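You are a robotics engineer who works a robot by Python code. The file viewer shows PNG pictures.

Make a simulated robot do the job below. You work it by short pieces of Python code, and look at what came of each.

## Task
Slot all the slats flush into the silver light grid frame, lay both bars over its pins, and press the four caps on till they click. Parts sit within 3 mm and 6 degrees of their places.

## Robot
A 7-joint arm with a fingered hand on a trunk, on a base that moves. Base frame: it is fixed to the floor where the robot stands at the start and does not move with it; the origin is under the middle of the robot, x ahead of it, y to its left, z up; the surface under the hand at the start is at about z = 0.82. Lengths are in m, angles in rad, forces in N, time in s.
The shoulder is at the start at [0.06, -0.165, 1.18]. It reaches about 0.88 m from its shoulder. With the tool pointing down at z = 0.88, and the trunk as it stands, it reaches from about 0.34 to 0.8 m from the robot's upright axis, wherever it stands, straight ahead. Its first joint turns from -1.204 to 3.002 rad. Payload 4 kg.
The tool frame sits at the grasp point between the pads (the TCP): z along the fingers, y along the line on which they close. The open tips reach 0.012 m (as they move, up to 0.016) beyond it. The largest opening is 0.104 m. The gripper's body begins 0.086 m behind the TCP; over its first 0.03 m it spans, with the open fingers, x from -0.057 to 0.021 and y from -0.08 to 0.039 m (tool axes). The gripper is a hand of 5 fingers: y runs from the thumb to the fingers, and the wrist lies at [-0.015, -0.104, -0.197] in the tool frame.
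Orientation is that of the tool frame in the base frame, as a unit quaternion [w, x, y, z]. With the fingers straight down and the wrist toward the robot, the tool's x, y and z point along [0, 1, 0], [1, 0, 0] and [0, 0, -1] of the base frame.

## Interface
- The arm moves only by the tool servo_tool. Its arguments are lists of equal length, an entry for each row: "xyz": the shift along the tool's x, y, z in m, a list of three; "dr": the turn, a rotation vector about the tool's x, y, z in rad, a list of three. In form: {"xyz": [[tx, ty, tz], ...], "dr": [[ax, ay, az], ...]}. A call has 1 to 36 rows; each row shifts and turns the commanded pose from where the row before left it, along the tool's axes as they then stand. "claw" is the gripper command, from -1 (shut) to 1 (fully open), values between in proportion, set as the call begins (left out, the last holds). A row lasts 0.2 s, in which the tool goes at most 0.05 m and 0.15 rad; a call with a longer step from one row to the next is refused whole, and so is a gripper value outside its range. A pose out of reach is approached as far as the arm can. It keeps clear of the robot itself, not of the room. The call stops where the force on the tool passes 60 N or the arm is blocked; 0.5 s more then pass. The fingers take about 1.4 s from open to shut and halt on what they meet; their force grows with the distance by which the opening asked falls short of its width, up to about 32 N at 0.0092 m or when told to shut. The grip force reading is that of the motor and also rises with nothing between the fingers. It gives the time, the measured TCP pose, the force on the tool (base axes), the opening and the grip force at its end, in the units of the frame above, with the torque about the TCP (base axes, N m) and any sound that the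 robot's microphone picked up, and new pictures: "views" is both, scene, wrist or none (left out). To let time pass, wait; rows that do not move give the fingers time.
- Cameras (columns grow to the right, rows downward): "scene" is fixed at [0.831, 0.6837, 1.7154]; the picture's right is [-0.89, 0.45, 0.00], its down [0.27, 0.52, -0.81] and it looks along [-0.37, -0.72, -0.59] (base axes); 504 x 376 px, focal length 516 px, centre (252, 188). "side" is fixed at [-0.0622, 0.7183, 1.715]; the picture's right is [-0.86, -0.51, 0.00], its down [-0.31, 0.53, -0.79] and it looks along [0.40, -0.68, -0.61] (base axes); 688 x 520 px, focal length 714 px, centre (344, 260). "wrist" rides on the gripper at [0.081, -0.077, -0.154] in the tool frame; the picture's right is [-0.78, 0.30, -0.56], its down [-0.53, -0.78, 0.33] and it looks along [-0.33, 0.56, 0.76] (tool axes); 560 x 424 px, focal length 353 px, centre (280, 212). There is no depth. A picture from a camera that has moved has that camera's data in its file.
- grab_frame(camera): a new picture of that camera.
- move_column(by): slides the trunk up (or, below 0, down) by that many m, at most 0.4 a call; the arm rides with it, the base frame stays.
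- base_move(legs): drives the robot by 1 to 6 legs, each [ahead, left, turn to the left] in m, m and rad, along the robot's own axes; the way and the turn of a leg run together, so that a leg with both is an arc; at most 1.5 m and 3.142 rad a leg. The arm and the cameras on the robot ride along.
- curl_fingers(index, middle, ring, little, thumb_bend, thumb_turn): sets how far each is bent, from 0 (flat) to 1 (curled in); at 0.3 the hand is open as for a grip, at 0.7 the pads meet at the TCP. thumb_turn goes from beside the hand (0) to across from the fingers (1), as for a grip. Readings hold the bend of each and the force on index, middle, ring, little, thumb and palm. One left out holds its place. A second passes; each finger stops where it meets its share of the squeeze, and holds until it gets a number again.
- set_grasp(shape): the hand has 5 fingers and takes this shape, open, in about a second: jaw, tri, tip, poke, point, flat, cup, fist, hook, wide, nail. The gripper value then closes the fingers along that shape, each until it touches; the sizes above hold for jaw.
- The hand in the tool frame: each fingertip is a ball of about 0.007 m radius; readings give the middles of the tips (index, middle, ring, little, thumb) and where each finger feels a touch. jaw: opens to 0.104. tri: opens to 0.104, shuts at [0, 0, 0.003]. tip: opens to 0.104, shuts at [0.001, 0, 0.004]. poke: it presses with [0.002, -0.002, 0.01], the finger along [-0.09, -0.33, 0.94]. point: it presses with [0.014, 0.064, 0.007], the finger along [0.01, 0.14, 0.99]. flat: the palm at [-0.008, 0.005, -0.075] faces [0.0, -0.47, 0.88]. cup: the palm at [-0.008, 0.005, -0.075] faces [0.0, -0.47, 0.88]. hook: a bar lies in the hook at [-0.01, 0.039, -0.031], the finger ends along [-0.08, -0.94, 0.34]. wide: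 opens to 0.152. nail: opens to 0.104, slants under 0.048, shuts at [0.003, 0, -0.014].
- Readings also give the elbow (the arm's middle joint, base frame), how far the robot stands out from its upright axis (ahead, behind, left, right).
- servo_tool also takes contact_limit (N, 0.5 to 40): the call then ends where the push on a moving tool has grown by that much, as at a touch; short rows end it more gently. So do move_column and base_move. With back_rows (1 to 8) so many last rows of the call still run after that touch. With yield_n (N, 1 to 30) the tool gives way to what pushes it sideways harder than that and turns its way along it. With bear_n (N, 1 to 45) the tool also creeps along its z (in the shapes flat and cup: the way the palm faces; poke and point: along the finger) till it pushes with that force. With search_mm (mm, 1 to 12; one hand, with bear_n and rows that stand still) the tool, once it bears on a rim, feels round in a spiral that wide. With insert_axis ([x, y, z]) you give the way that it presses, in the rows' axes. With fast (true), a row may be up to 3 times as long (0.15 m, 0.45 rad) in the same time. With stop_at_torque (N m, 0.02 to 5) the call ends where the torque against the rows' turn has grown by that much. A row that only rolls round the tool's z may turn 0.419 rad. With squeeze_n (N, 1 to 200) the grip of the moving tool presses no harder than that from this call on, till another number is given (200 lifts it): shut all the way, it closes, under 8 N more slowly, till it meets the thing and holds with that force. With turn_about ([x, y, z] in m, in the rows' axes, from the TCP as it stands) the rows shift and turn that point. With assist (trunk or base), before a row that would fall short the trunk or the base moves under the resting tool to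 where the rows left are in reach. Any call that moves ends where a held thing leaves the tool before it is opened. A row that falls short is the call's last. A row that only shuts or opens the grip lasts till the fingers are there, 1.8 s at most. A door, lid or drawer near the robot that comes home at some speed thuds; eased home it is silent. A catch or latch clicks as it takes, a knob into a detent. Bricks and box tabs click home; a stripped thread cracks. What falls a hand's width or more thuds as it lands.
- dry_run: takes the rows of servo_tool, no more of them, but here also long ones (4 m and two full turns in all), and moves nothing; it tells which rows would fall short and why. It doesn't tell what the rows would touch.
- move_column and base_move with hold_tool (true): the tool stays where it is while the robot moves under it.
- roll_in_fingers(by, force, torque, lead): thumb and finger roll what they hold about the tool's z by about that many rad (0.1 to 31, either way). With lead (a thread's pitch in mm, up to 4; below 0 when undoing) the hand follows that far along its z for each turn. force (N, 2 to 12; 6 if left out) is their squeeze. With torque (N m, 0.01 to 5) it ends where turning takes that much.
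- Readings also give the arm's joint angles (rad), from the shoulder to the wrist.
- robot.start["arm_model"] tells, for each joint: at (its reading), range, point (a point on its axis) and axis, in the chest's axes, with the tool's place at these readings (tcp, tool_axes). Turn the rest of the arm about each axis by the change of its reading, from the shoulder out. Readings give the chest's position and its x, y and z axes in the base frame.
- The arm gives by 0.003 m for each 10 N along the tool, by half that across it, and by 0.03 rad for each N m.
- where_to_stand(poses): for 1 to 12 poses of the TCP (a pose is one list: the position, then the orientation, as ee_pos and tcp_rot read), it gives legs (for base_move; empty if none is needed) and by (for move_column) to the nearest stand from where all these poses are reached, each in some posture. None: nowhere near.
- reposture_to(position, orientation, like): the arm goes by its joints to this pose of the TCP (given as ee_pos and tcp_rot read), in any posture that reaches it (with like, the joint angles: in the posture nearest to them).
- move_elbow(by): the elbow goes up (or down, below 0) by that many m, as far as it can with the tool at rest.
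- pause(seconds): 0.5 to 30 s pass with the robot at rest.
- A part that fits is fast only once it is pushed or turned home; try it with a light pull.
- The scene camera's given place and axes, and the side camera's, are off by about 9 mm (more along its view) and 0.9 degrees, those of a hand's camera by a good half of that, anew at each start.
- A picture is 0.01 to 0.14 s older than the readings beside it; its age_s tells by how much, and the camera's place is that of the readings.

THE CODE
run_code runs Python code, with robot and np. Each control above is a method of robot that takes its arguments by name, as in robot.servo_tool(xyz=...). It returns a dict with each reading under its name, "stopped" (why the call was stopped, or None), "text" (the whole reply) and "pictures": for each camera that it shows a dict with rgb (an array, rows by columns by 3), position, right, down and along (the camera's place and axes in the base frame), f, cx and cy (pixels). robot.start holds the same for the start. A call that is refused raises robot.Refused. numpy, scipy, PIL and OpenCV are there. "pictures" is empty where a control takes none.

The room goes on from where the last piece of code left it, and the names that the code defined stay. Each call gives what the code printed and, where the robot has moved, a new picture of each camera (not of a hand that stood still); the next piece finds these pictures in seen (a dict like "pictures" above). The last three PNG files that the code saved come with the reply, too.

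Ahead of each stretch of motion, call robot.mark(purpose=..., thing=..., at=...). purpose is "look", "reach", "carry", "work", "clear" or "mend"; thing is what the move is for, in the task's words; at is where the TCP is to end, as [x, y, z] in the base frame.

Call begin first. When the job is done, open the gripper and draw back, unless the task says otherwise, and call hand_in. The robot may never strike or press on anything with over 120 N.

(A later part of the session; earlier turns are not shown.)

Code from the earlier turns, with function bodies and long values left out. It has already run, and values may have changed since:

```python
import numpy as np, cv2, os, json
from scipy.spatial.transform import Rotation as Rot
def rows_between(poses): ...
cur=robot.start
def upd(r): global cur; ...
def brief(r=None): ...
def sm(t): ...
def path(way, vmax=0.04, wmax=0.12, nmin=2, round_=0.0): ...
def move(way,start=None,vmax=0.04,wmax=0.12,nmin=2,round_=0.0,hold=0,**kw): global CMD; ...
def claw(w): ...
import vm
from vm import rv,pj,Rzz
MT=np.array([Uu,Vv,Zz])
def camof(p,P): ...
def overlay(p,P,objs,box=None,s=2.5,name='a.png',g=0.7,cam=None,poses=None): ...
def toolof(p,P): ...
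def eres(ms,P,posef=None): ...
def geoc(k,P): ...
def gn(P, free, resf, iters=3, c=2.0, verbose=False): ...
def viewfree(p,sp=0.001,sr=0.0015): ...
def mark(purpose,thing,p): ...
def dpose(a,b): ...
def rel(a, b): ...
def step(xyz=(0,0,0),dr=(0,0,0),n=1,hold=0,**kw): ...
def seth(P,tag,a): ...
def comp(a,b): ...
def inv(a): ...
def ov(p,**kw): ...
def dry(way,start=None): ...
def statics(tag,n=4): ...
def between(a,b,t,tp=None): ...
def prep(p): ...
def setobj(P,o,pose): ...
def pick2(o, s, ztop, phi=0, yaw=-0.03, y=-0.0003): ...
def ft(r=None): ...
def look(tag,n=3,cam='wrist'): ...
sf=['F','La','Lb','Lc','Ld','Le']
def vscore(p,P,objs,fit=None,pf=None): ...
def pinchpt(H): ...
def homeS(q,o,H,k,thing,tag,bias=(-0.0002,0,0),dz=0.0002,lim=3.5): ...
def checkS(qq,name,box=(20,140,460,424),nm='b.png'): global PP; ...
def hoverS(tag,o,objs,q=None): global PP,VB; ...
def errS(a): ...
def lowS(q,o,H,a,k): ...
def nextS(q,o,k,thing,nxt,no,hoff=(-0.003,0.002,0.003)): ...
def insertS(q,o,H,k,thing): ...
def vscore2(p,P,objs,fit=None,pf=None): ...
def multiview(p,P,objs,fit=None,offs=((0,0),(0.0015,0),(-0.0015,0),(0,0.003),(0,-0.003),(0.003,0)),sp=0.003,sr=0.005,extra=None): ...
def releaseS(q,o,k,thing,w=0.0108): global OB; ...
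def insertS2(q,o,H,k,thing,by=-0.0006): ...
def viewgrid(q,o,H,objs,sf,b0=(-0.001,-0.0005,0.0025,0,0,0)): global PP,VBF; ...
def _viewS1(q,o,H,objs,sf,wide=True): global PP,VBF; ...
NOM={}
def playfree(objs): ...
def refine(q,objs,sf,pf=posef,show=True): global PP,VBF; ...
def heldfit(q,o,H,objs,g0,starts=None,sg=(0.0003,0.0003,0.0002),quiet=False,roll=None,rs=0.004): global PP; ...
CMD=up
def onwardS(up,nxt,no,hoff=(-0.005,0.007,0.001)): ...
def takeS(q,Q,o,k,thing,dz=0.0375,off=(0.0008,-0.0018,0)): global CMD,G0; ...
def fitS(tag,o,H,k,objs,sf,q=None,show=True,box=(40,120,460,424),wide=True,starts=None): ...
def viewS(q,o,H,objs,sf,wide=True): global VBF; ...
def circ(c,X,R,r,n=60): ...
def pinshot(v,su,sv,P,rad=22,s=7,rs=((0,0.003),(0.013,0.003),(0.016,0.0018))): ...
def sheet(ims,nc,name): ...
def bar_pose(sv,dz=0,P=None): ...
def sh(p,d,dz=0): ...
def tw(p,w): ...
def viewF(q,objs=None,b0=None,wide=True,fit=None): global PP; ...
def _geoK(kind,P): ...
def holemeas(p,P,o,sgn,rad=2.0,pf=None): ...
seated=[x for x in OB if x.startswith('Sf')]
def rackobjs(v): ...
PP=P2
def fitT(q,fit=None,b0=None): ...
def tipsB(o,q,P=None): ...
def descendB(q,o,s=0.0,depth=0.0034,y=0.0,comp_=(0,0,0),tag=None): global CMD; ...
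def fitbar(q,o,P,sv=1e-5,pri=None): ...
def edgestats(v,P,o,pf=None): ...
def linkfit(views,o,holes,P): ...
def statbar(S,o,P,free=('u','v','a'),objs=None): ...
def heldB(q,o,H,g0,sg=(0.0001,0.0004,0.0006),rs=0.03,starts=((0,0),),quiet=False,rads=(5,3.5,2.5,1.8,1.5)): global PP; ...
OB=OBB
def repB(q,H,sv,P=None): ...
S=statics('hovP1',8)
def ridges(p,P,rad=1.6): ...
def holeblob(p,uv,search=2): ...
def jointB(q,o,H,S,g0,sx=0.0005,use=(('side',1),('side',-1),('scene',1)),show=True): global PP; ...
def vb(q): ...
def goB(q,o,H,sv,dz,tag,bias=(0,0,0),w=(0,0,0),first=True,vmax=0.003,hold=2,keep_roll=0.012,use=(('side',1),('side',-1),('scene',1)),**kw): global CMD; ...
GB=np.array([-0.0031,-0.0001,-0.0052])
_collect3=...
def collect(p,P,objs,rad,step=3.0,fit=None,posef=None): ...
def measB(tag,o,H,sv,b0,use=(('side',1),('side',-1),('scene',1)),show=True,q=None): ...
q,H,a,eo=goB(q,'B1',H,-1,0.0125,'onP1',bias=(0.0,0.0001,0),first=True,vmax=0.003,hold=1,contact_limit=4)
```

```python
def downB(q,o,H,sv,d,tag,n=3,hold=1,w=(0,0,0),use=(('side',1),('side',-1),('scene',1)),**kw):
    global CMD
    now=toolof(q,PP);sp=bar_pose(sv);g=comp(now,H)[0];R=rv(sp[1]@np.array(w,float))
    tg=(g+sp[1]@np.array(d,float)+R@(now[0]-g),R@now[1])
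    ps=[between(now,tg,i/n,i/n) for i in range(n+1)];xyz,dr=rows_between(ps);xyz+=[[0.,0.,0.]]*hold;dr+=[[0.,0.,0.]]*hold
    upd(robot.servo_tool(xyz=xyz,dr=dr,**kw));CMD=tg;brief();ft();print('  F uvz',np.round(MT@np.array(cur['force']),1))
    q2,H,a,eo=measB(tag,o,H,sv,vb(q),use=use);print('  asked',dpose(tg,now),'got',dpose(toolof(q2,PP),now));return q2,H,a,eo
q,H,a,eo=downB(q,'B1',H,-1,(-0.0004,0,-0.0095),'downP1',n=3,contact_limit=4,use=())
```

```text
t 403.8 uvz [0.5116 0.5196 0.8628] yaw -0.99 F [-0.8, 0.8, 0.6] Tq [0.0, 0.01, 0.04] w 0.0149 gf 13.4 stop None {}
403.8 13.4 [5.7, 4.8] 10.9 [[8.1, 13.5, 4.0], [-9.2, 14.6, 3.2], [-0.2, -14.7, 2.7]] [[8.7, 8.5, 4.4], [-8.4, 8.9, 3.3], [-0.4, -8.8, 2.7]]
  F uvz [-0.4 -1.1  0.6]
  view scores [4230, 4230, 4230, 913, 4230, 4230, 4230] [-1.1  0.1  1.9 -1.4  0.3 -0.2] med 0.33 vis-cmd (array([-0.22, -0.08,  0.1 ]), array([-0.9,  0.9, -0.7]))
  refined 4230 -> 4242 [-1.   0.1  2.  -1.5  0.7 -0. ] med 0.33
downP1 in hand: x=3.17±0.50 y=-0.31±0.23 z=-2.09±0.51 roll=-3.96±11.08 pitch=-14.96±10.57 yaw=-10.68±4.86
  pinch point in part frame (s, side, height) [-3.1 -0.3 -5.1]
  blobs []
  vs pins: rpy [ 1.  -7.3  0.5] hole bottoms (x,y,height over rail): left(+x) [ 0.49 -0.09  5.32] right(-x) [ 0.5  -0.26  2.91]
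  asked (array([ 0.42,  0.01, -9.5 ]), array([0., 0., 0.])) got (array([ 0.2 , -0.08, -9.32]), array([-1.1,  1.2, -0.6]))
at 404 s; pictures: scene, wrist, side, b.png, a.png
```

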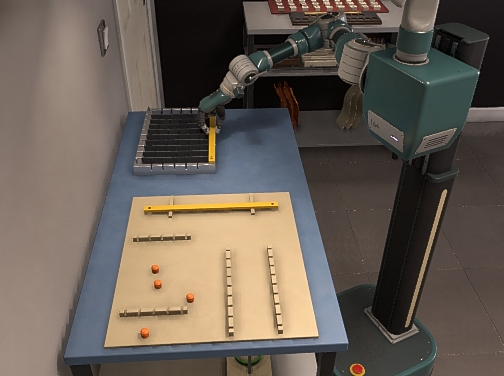

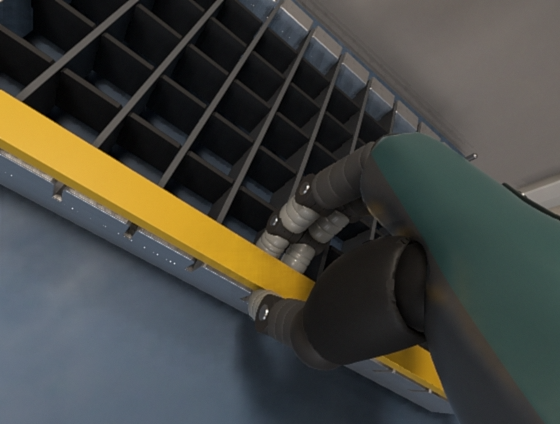

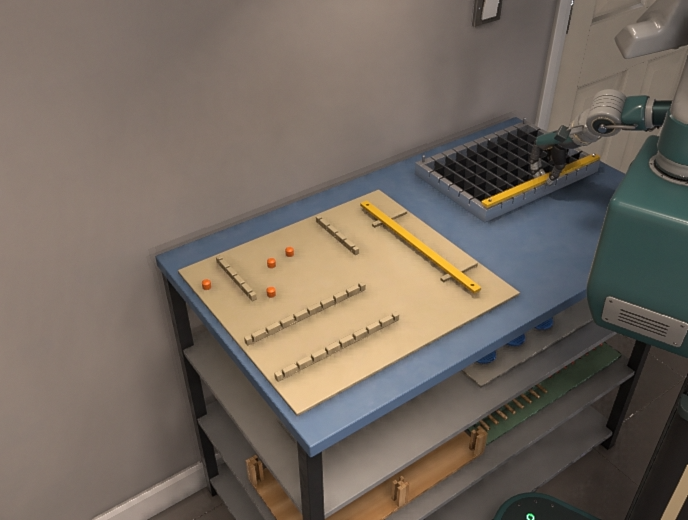

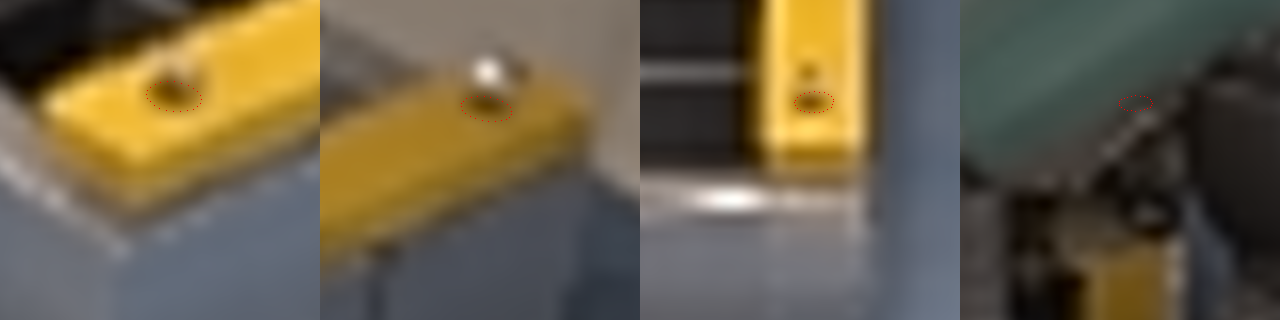

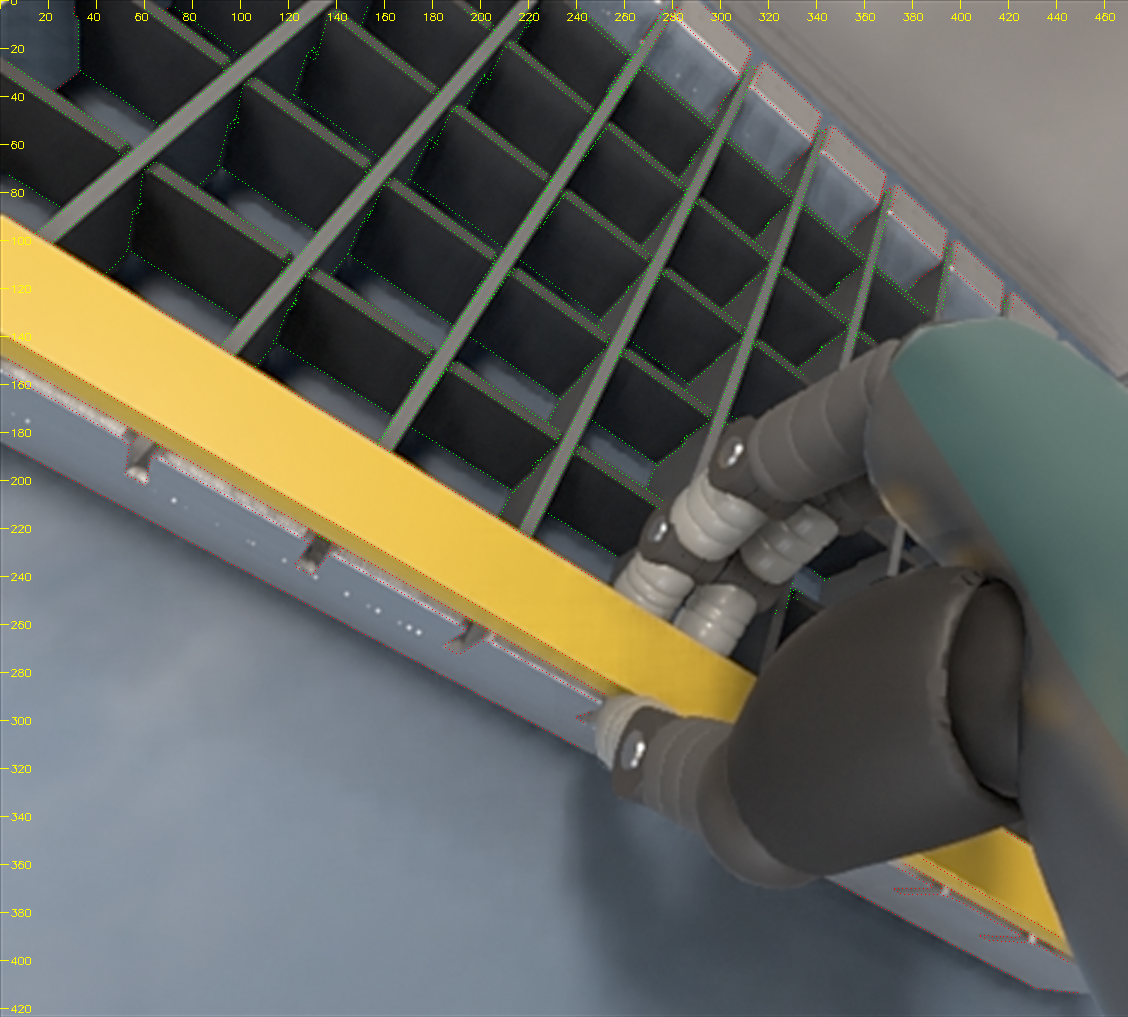

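```python
def releaseB(q,o,sv,thing):
    now=toolof(q,PP);up=(now[0]+[0,0,0.04],now[1]);mark('clear',thing,up[0])
    step(claw=claw(0.027));ft();print({k:cur[k] for k in cur if 'sound' in k or 'heard' in k})
    r=move([(now[0]+[0,0,0.018],now[1]),up],start=now,vmax=0.02)
    setobj(PP,o,bar_pose(sv));q2=look('left'+o);q2['tops']=True;viewF(q2,objs=OB,b0=vb(q),wide=False,fit=sf+seated);refine(q2,OB,sf,show=False)
    edgestats(q2,PP,o);ov(q2,objs=OB,box=(0,60,470,424),s=2.6,name='a.png');S=statics('left'+o,8);overlay(S['side'],PP,[o],box=(405,105,610,225),s=6,name='b.png');return q2,up
q,up=releaseB(q,'B1',-1,'first bar')
```

```text
t 405.3 uvz [0.5115 0.5192 0.8624] yaw -0.99 F [-0.9, 0.1, 0.4] Tq [-0.03, -0.02, -0.01] w 0.0264 gf 0.1 stop None {}
405.3 0.1 [0.2, 0.0] 0.0 [[9.0, 20.4, 4.1], [-8.4, 19.8, 3.4], [0.2, -21.0, 3.1]] 
{}
t 406.7 uvz [0.5106 0.52   0.9038] yaw -0.89 F [0.6, -0.8, -0.5] Tq [0.01, 0.0, 0.01] w 0.0264 gf 0.0 stop None {}
  view scores [5199, 5199, 5199, 5199, 5197, 5199, 5199] [-1.6  1.3  1.2  0.2 -0.7 -1.1] med 0.32 vis-cmd (array([-0.86, -0.27, -1.19]), array([ 1.9, -0.3,  0.3]))
  refined 5199 -> 5246 [-2.   1.   1.   1.1 -1.9 -2.1] med 0.30
  edge 0 y -9 z 0.0 [(-0.09, 46), (-0.19, 49), (-0.23, 42), (-0.39, 54)]
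  edge 4 y 9 z 0.0 [(-0.82, 33), (-0.59, 53), (-0.38, 44), (-0.42, 8)]
  edge 6 y 9 z -7.6 [(0.19, 32), (0.3, 51), (0.3, 43), (0.02, 44)]
  edge 7 y 9 z -7.6 [None, None, None, (0.74, 3)]
  edge 8 y -9 z 0.0 [None, None, None, (-0.2, 9)]
at 407 s; pictures: scene, wrist, side, a.png, b.png
```

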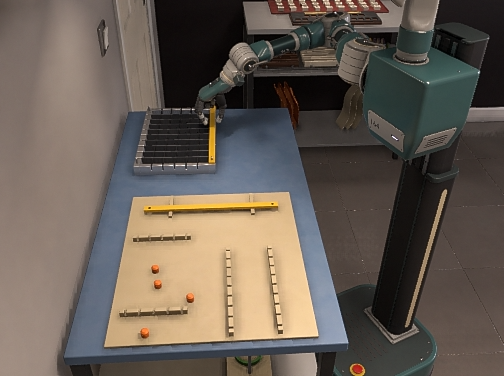

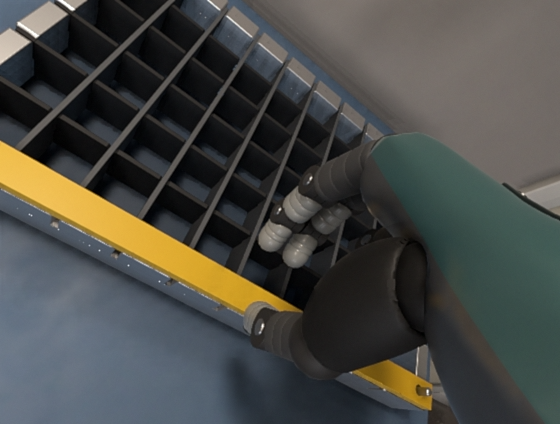

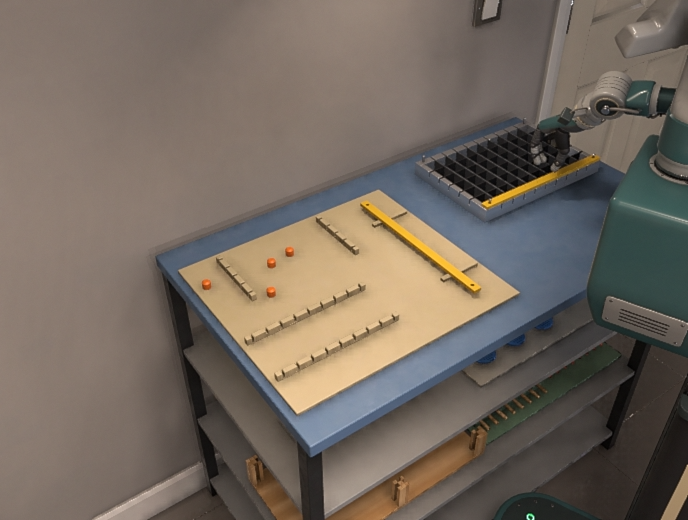

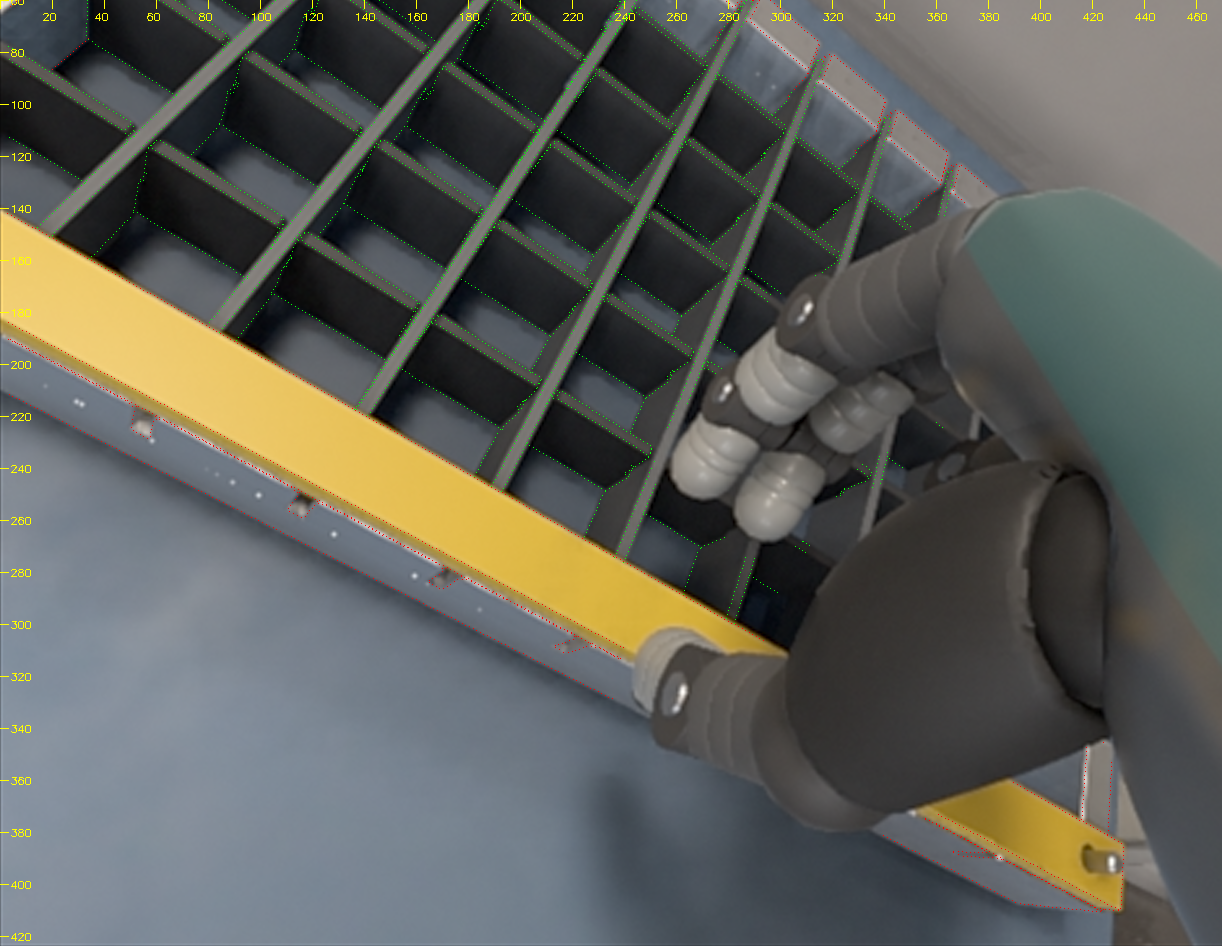

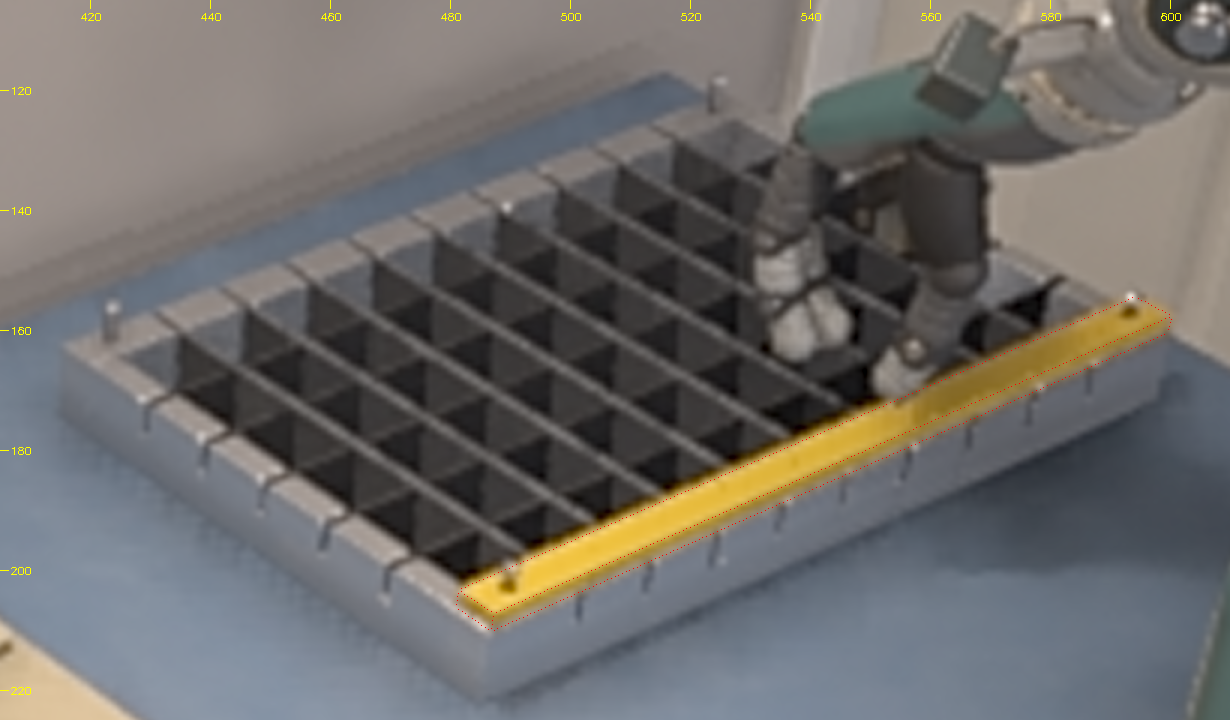

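```python
hv=pick2('B0',0,0.020,yaw=0,y=0);mark('reach','second bar',pick2('B0',0,0,yaw=0,y=0)[0])
hv=(hv[0]+[-0.001,0.002,0],hv[1]);now=toolof(q,PP)
m1=between(now,hv,0.12,0.12);m1=(np.r_[m1[0][:2],0.907],m1[1]);m2=between(now,hv,0.9,0.93);m2=(np.r_[m2[0][:2],0.89],m2[1])
r=move([m1,m2,hv],start=now,round_=1.5,hold=1);print(r['joint angles'])
q=look('hovB0');q['tops']=True;qh=q;fitT(q,b0=(0,0.001,0.001,0,0.002,-0.001));tipsB('B0',q);ov(q,objs=OB,box=(0,0,470,424),s=2.6,name='a.png')
```

```text
t 410.8 uvz [0.1435 0.5263 0.8688] yaw -89.58 F [-0.2, -0.1, -1.0] Tq [0.0, 0.01, -0.01] w 0.0264 gf 0.0 stop None {}
[1.656, 0.545, -2.018, 1.642, -1.585, 1.808, -0.096]
  view scores [3995, 1284, 3995, 3995, 3995, 3995, 3995, 1434, 1588, 3975, 4241, 1439, 3995] [-0.6 -0.6  2.6  0.8  4.5  1.3] med 0.17 vis-cmd (array([1.96, 1.64, 4.3 ]), array([-5.3,  3.1, -0.6]))
[[ 12.6 -21.4  20.1]
 [ -4.8 -20.8  20.9]
 [  3.8  20.   21.3]] rpy [ 3.2  5.3 -0.6]
at 411 s; pictures: scene, wrist, side, a.png
```

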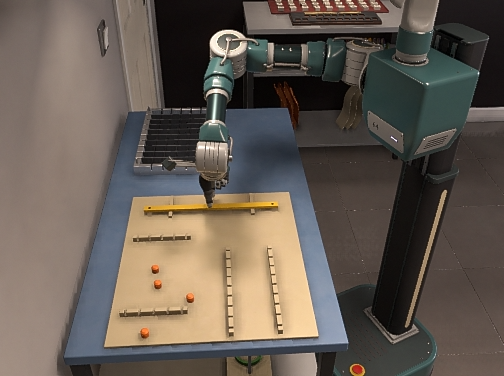

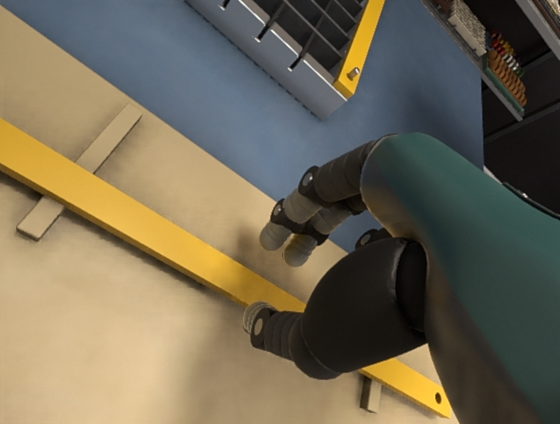

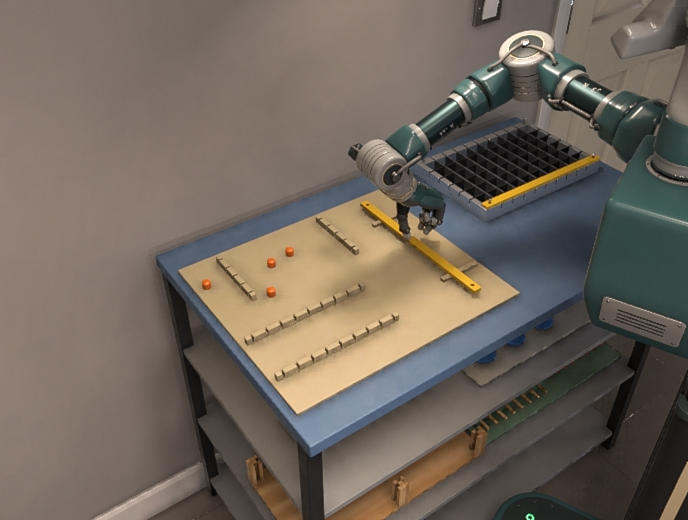

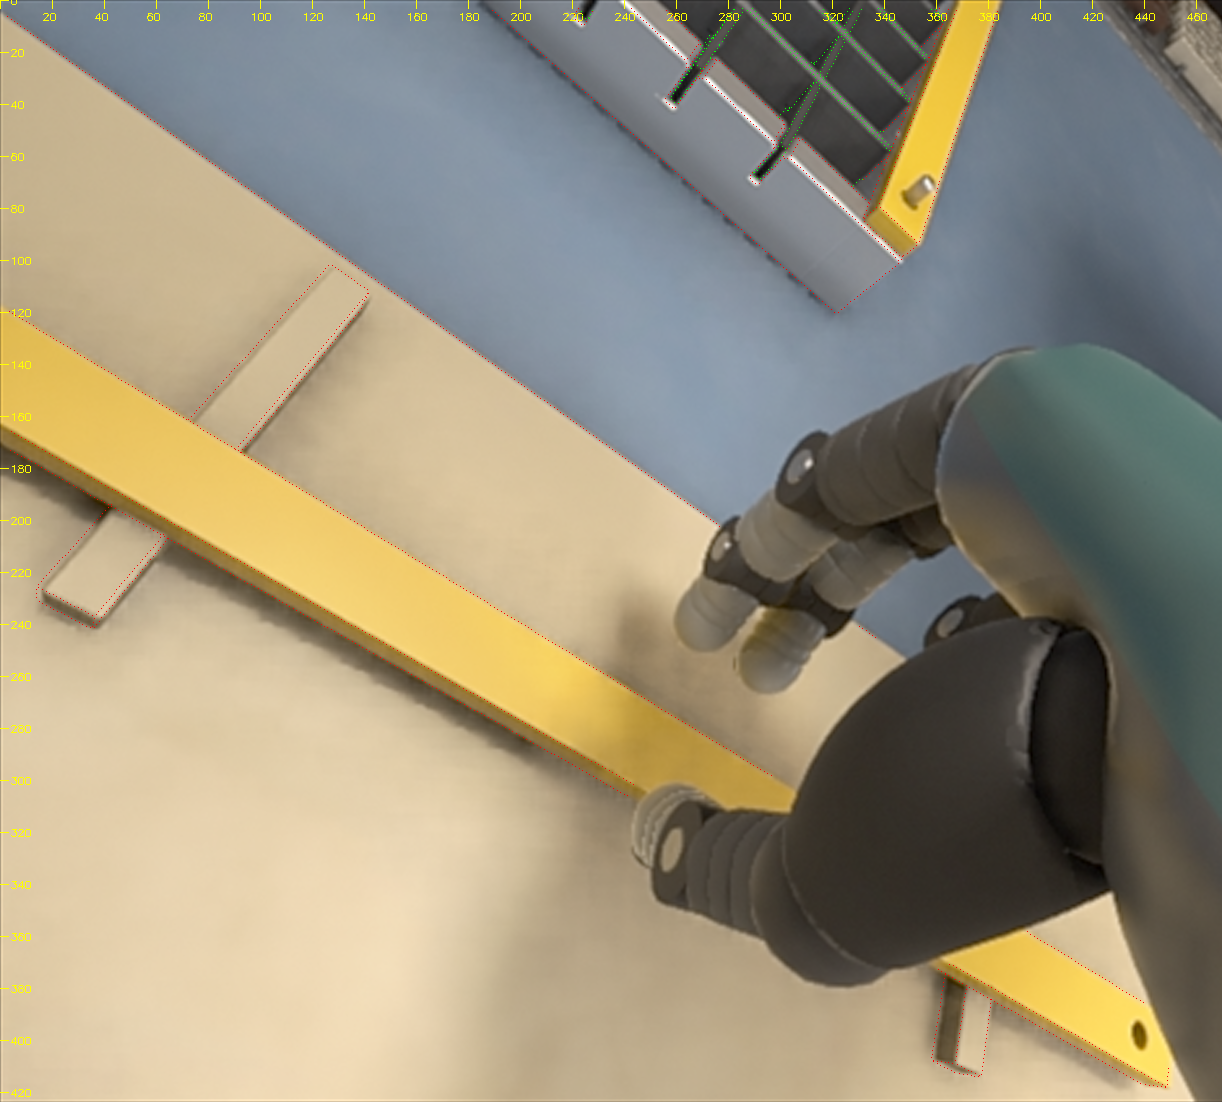

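```python
def fitK(q,skip=()):
    global PP
    tag=q['tag'];res=[];fit=[x for x in OB if x[0] in 'FBTKL' and x not in skip]+seated
    for dv in (0,0.0007,0.0014,-0.0007):
        P2=dict(PP);P2[tag+'.1']+=dv;fr=viewfree(q,0.004,0.008)
        for rad in (1.5,1.3,1.2):
            ms=collect(q,P2,OB,rad,fit=fit);w=np.concatenate([np.full(len(m['E']),{'K':1.0,'B':0.5}.get(m['o'][0],0.25)) for m in ms])
            P2,sd,r_=gn(P2,fr,lambda P:(lambda a:(a,len(a)))(eres(ms,P)*w),1,c=1.5)
        res.append((vscore(q,P2,OB,['K0']),P2))
    print('  K0 scores',[round(r[0]) for r in res]);PP=max(res,key=lambda r:r[0])[1];print(np.round(np.array(vb(q))*1000,1))
fitK(q);tipsB('B0',q);ov(q,objs=OB,box=(0,90,160,250),s=5,name='b.png')
q=descendB(q,'B0',s=0.0018,depth=0.003,y=0.0);q['tops']=True;fitK(q);tipsB('B0',q);q_in=q
```

```text
K0 scores [127, 290, 290, 94]
[-0.5  1.6  2.7 -4.1  5.  -1.4]
[[ 13.8 -21.2  20.5]
 [ -3.6 -20.6  21.4]
 [  5.1  20.2  21.7]] rpy [ 3.8 10.2 -3.2]
t 412.5 uvz [0.1432 0.5224 0.842 ] yaw -89.58 F [0.1, -0.6, -1.1] Tq [-0.03, 0.02, 0.02] w 0.0264 gf 0.0 stop None {}
412.5 0.0 [0.2, 0.0] 0.0 [[9.0, 20.4, 4.1], [-8.4, 19.8, 3.4], [0.2, -21.0, 3.1]] 
  view scores [3955, 1186, 3955, 3955, 3923, 3943, 3955, 1187, 1825, 3401, 3559, 1253, 3955] [-0.4  2.2  2.7 -3.4  7.7 -2. ] med 0.16 vis-cmd (array([-0.71, -1.87, -0.97]), array([1.2, 0.5, 1.5]))
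[[  8.9 -20.1  -4.8]
 [ -8.5 -19.5  -4. ]
 [  0.2  21.3  -3.6]] rpy [ 4.3  9.  -1.7]
  asked (array([ -0.31,  -3.04, -24.33]), array([0., 0., 0.])) got (array([ -1.02,  -4.91, -25.3 ]), array([1.2, 0.5, 1.5]))
  K0 scores [321, 308, 203, 177]
[-0.5  2.   2.7 -2.3  7.2 -1.5]
[[  8.9 -20.1  -4.8]
 [ -8.5 -19.5  -4. ]
 [  0.2  21.3  -3.6]] rpy [ 3.9  7.8 -1.2]
at 413 s; pictures: scene, wrist, side, b.png, a.png
```

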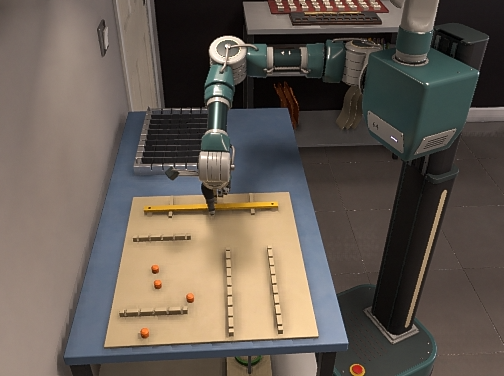

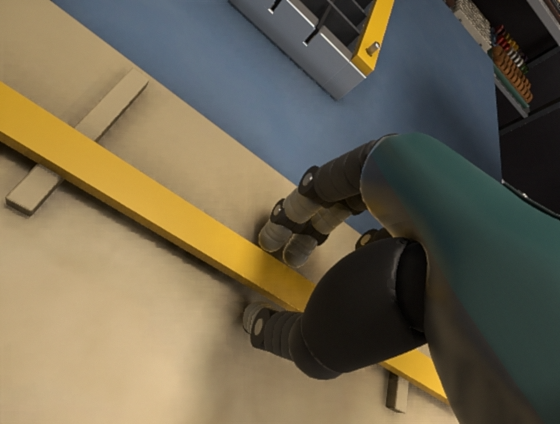

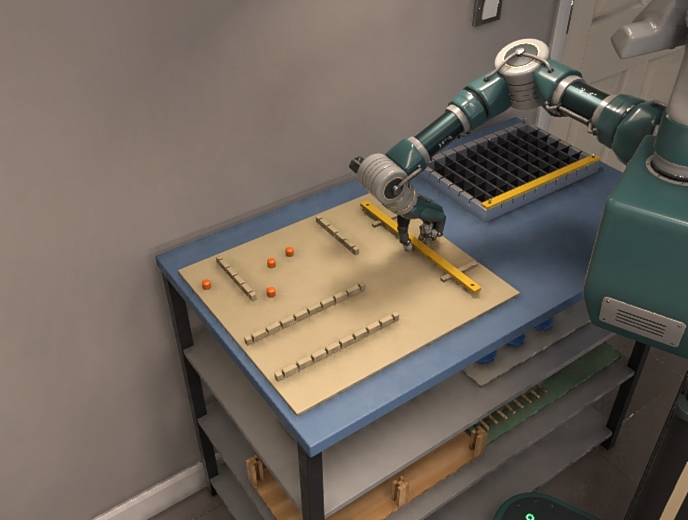

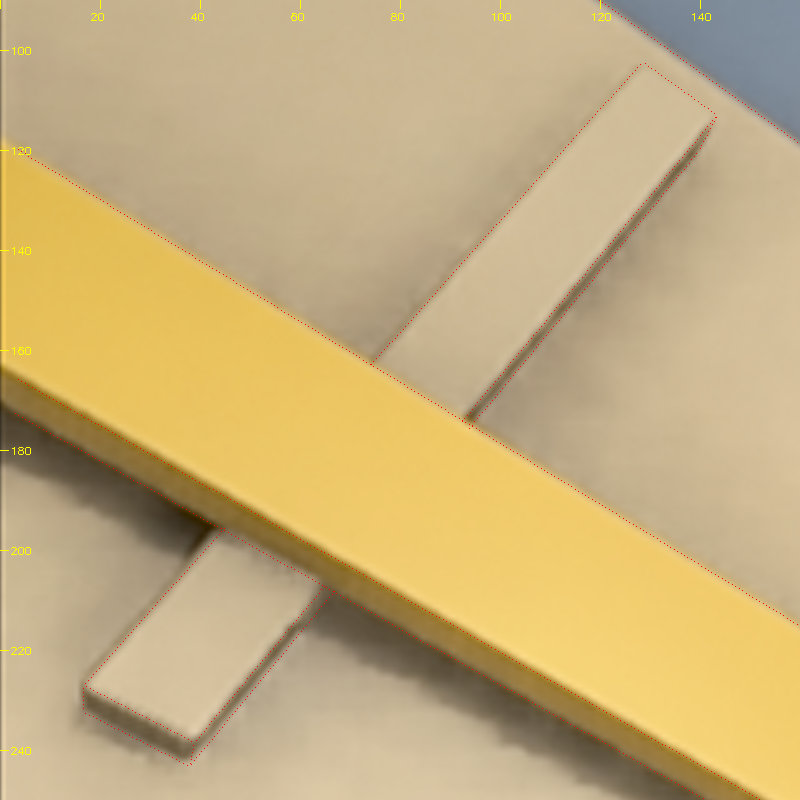

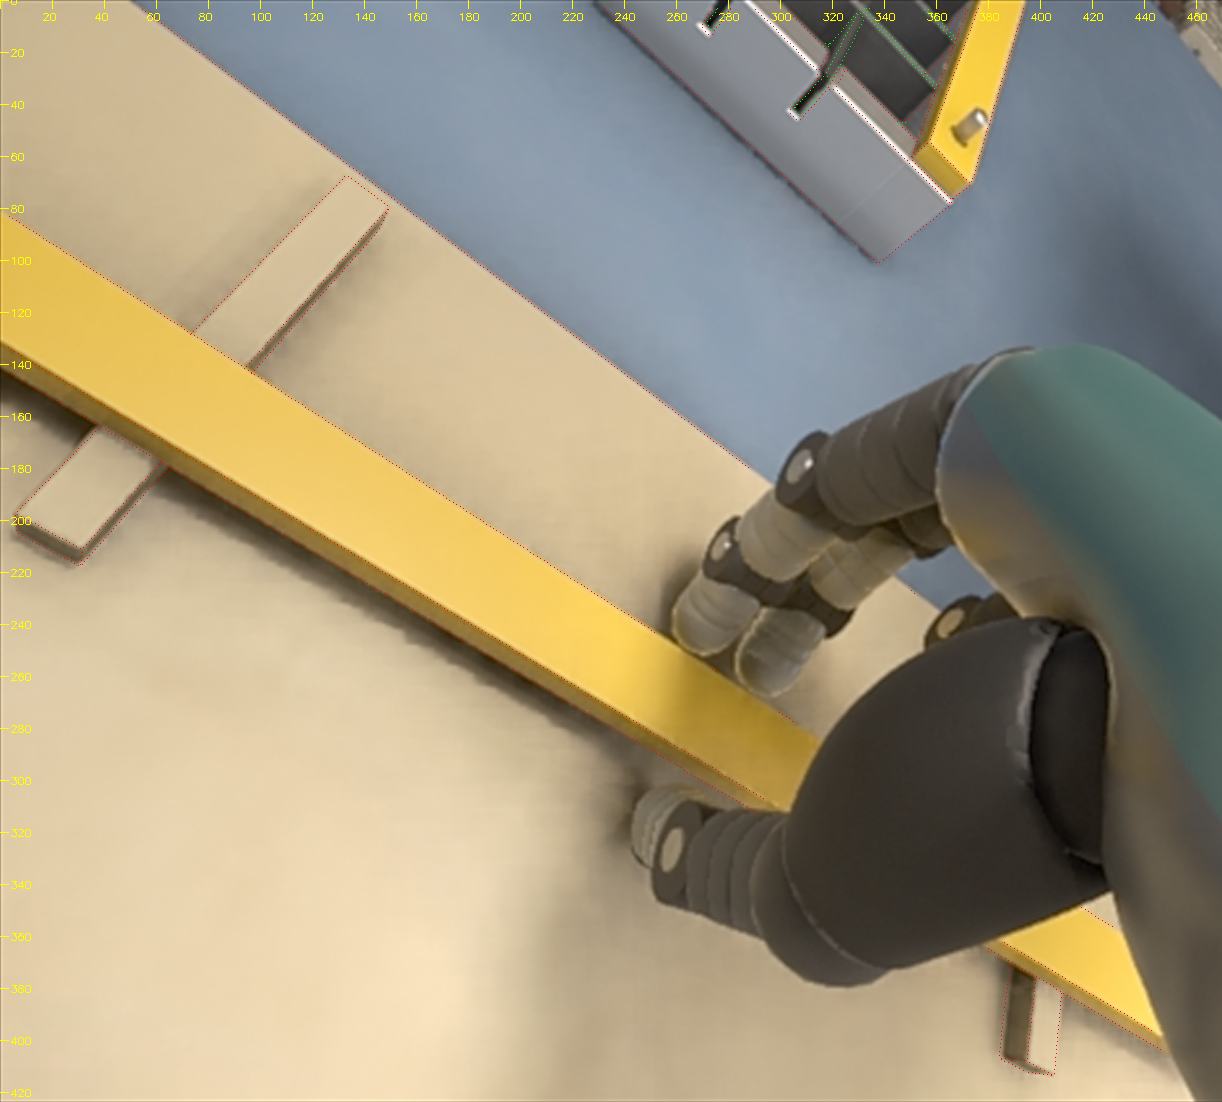

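```python
r=step(claw=-1,squeeze_n=13,hold=1);ft()
q=look('gripB0');q['tops']=True;qg=q;fitT(q,b0=vb(q_in),fit=[x for x in OB if x[0] in 'FBTKL' and x!='B0']+seated);fitK(q,skip=('B0',))
H=rel(toolof(q,PP),vm.opose('B0',PP));print(np.round(H[0]*1000,2));GB=np.array([-H[0][0]-0.0003,-0.0001,-0.0045])
H=heldB(q,'B0',H,GB,sg=(0.0001,0.002,0.002),starts=[(0,0),(0,0.015),(0,-0.015)])
t=np.array(cur['fingertips'])[[0,1,4]]
if cur['finger forces'][4]>8 and 0.013<cur['grip_width']<0.019 and -0.0065<pinchpt(H)[2]<-0.002:
    now=toolof(qg,PP);mark('carry','second bar',comp(bar_pose(1),inv(H))[0]);up=(now[0]+[0,0,0.03],now[1])
    r=move([up],start=now,vmax=0.012,hold=2);ft()
    q=look('upB0');H=heldB(q,'B0',H,GB,sg=(0.0001,0.001,0.001),starts=[(0,0),(0.02,0),(-0.02,0),(0,0.02),(0,-0.02)]);ov(q,objs=['B0'],box=(0,60,470,424),s=2.2,name='a.png')
```

```text
t 414.2 uvz [0.1433 0.5225 0.842 ] yaw -89.58 F [0.5, -0.1, 0.1] Tq [-0.03, -0.02, -0.02] w 0.0131 gf 12.9 stop None {}
414.2 12.9 [6.6, 5.5] 12.0 [[8.9, 13.7, 4.3], [-8.8, 13.1, 3.4], [0.0, -14.6, 2.9]] [[9.3, 9.3, 4.2], [-9.1, 8.9, 3.3], [0.3, -9.6, 2.5]]
  view scores [2065, 2065, 2065, 2071, 2065, 2065, 2065, 962, 2065, 1849, 1596, 378, 1878] [ 0.1  2.4  2.1 -1.5  7.9 -4.8] med 0.24 vis-cmd (array([-0.46, -1.57, -1.66]), array([ 3.4,  1.2, -1.6]))
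  K0 scores [395, 129, 137, 395]
[ 0.3  1.3  2.8  2.6  9.6 -2.5]
[-0.02 -0.13 -1.01]
  held scores [2013, 2013, 1554] med 0.08
gripB0 in hand: x=0.27±0.10 y=0.16±0.28 z=-1.67±0.62 roll=24.28±5.78 pitch=0.91±6.50 yaw=2.79±3.02
  pinch point in part frame (s, side, height) [-0.3  0.  -4.7]
t 415.8 uvz [0.1421 0.5217 0.8725] yaw -89.58 F [-0.3, -0.4, -1.2] Tq [-0.01, 0.02, 0.01] w 0.0131 gf 13.6 stop None {}
415.8 13.6 [6.4, 5.7] 12.0 [[8.9, 13.7, 4.3], [-8.8, 13.1, 3.4], [0.0, -14.6, 2.9]] [[8.5, 8.2, 3.7], [-9.7, 8.7, 4.7], [0.5, -8.9, 3.3]]
  held scores [1844, 1844, 1844, 1429, 1845] med 0.09
upB0 in hand: x=0.34±0.10 y=0.73±0.25 z=-0.41±0.55 roll=2.26±5.93 pitch=-19.08±6.34 yaw=1.07±2.91
  pinch point in part frame (s, side, height) [-0.3  0.7 -3.4]
at 416 s; pictures: scene, wrist, side, a.png
```

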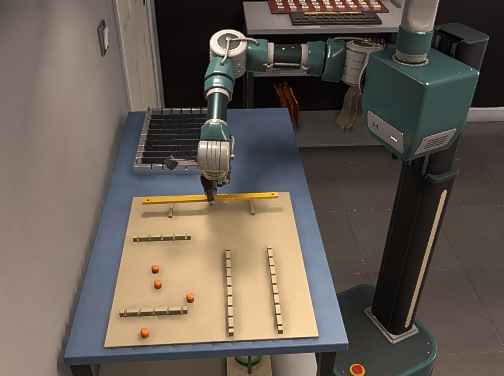

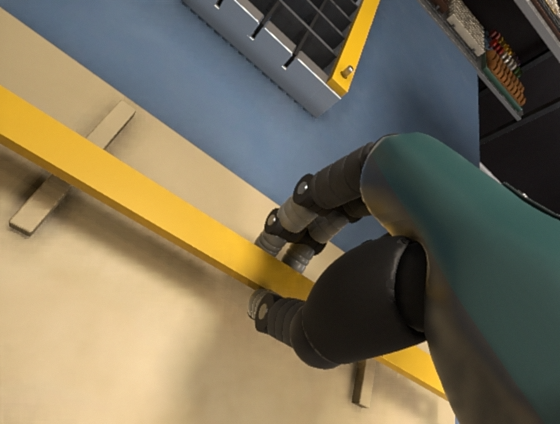

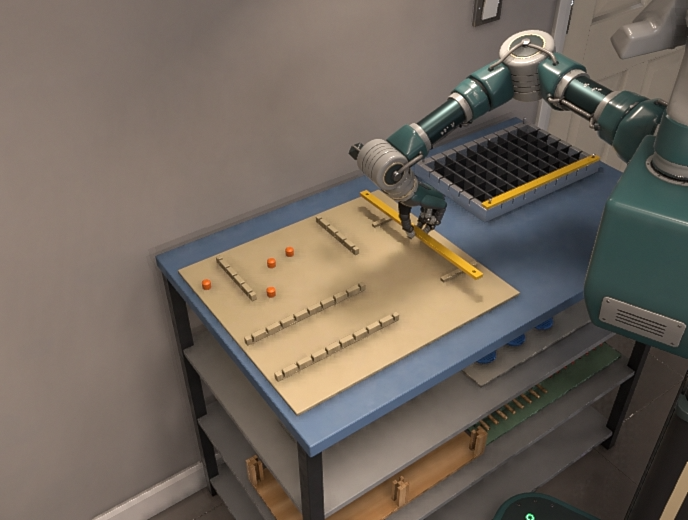

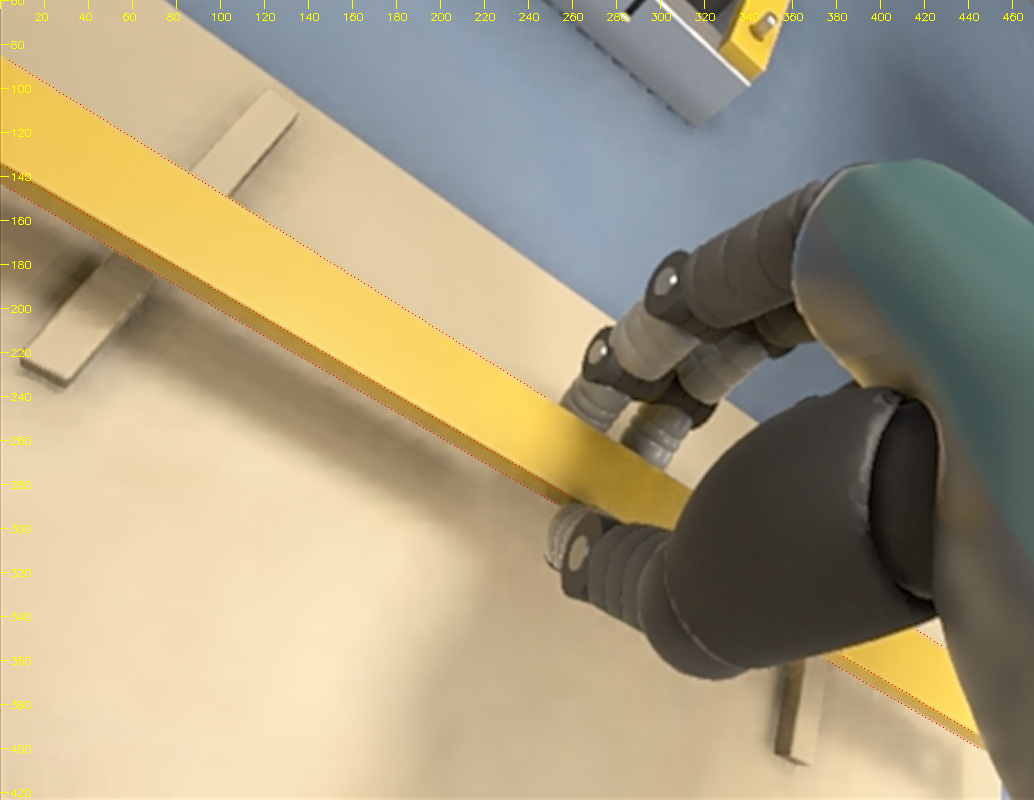

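```python
GB=np.array([-0.0003,-0.0002,-0.0047]);H=heldB(q,'B0',H,GB,sg=(0.0001,0.0002,0.0003),quiet=True)
tg=comp(bar_pose(1,0.026),inv(H));tg=(tg[0]+[0,-0.001,0],rv([-0.008,0,-0.008])@tg[1]);up=CMD
m1=between(up,tg,0.12,0.12);m1=(np.r_[m1[0][:2],0.905],m1[1]);m2=between(up,tg,0.94,0.96);m2=(np.r_[m2[0][:2],0.905],m2[1])
res=dry([m1,between(m1,m2,0.5,0.5),m2,tg]);print(res)
if res.startswith('every'):
    r=move([m1,m2,tg],vmax=0.03,wmax=0.08,round_=1.5,hold=3);print(r['joint angles']);ft()
    q=look('hovP0');q['S']=statics('hovP0',8);q['tops']=True;q['held']='B0';q['htag']=q['tag'];seth(PP,q['tag'],H)
    v=viewF(q,objs=OB,b0=(-0.001,0.001,0.001,0,0,0),fit=sf+seated)
    q,H,a,eo=measB('hovP0','B0',H,1,v,q=q,use=(('side',1),('side',-1),('scene',1),('scene',-1)))
```

```text
every row is in reach
t 421.5 uvz [0.5107 0.7398 0.8881] yaw -0.17 F [-0.4, 1.0, -0.5] Tq [-0.01, -0.02, 0.0] w 0.014 gf 13.1 stop None {}
[1.747, 1.377, -2.091, 1.213, -1.6, 0.627, -2.803]
421.5 13.1 [6.8, 5.6] 12.5 [[9.5, 12.7, 3.4], [-8.8, 13.1, 3.4], [0.0, -14.6, 2.9]] [[8.8, 8.3, 3.8], [-9.5, 9.1, 4.2], [0.0, -9.1, 3.0]]
  view scores [2816, 2816, 2498, 2816, 1369, 2816, 2817, 1457, 1503, 1374, 1337, 2817, 2817] [-0.   3.4 -0.2 -4.5  2.  -7. ] med 0.33 vis-cmd (array([1.96, 1.06, 1.61]), array([ 2.3, -1.4, -1.7]))
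  view scores [2817, 2816, 2817, 1371, 1369, 2817, 2816] [-0.   3.4 -0.2 -4.5  2.  -7. ] med 0.33 vis-cmd (array([1.96, 1.06, 1.61]), array([ 2.3, -1.4, -1.7]))
  refined 2817 -> 2866 [-0.3  3.2 -0.8 -2.6  0.4 -6.9] med 0.32
hovP0 in hand: x=0.05±0.38 y=-0.16±0.23 z=-1.62±0.50 roll=12.95±10.33 pitch=9.16±4.15 yaw=-9.02±2.03
  pinch point in part frame (s, side, height) [-0.1 -0.2 -4.6]
  blobs [('side', 1, [0.05, 0.01], 81), ('scene', 1, [-0.23, -0.27], 106)]
  vs pins: rpy [ 12.8 -36.7   5.7] hole bottoms (x,y,height over rail): left(+x) [-2.15  1.18 33.23] right(-x) [-1.92 -0.7  21.13]
at 422 s; pictures: scene, wrist, side, b.png, a.png
```

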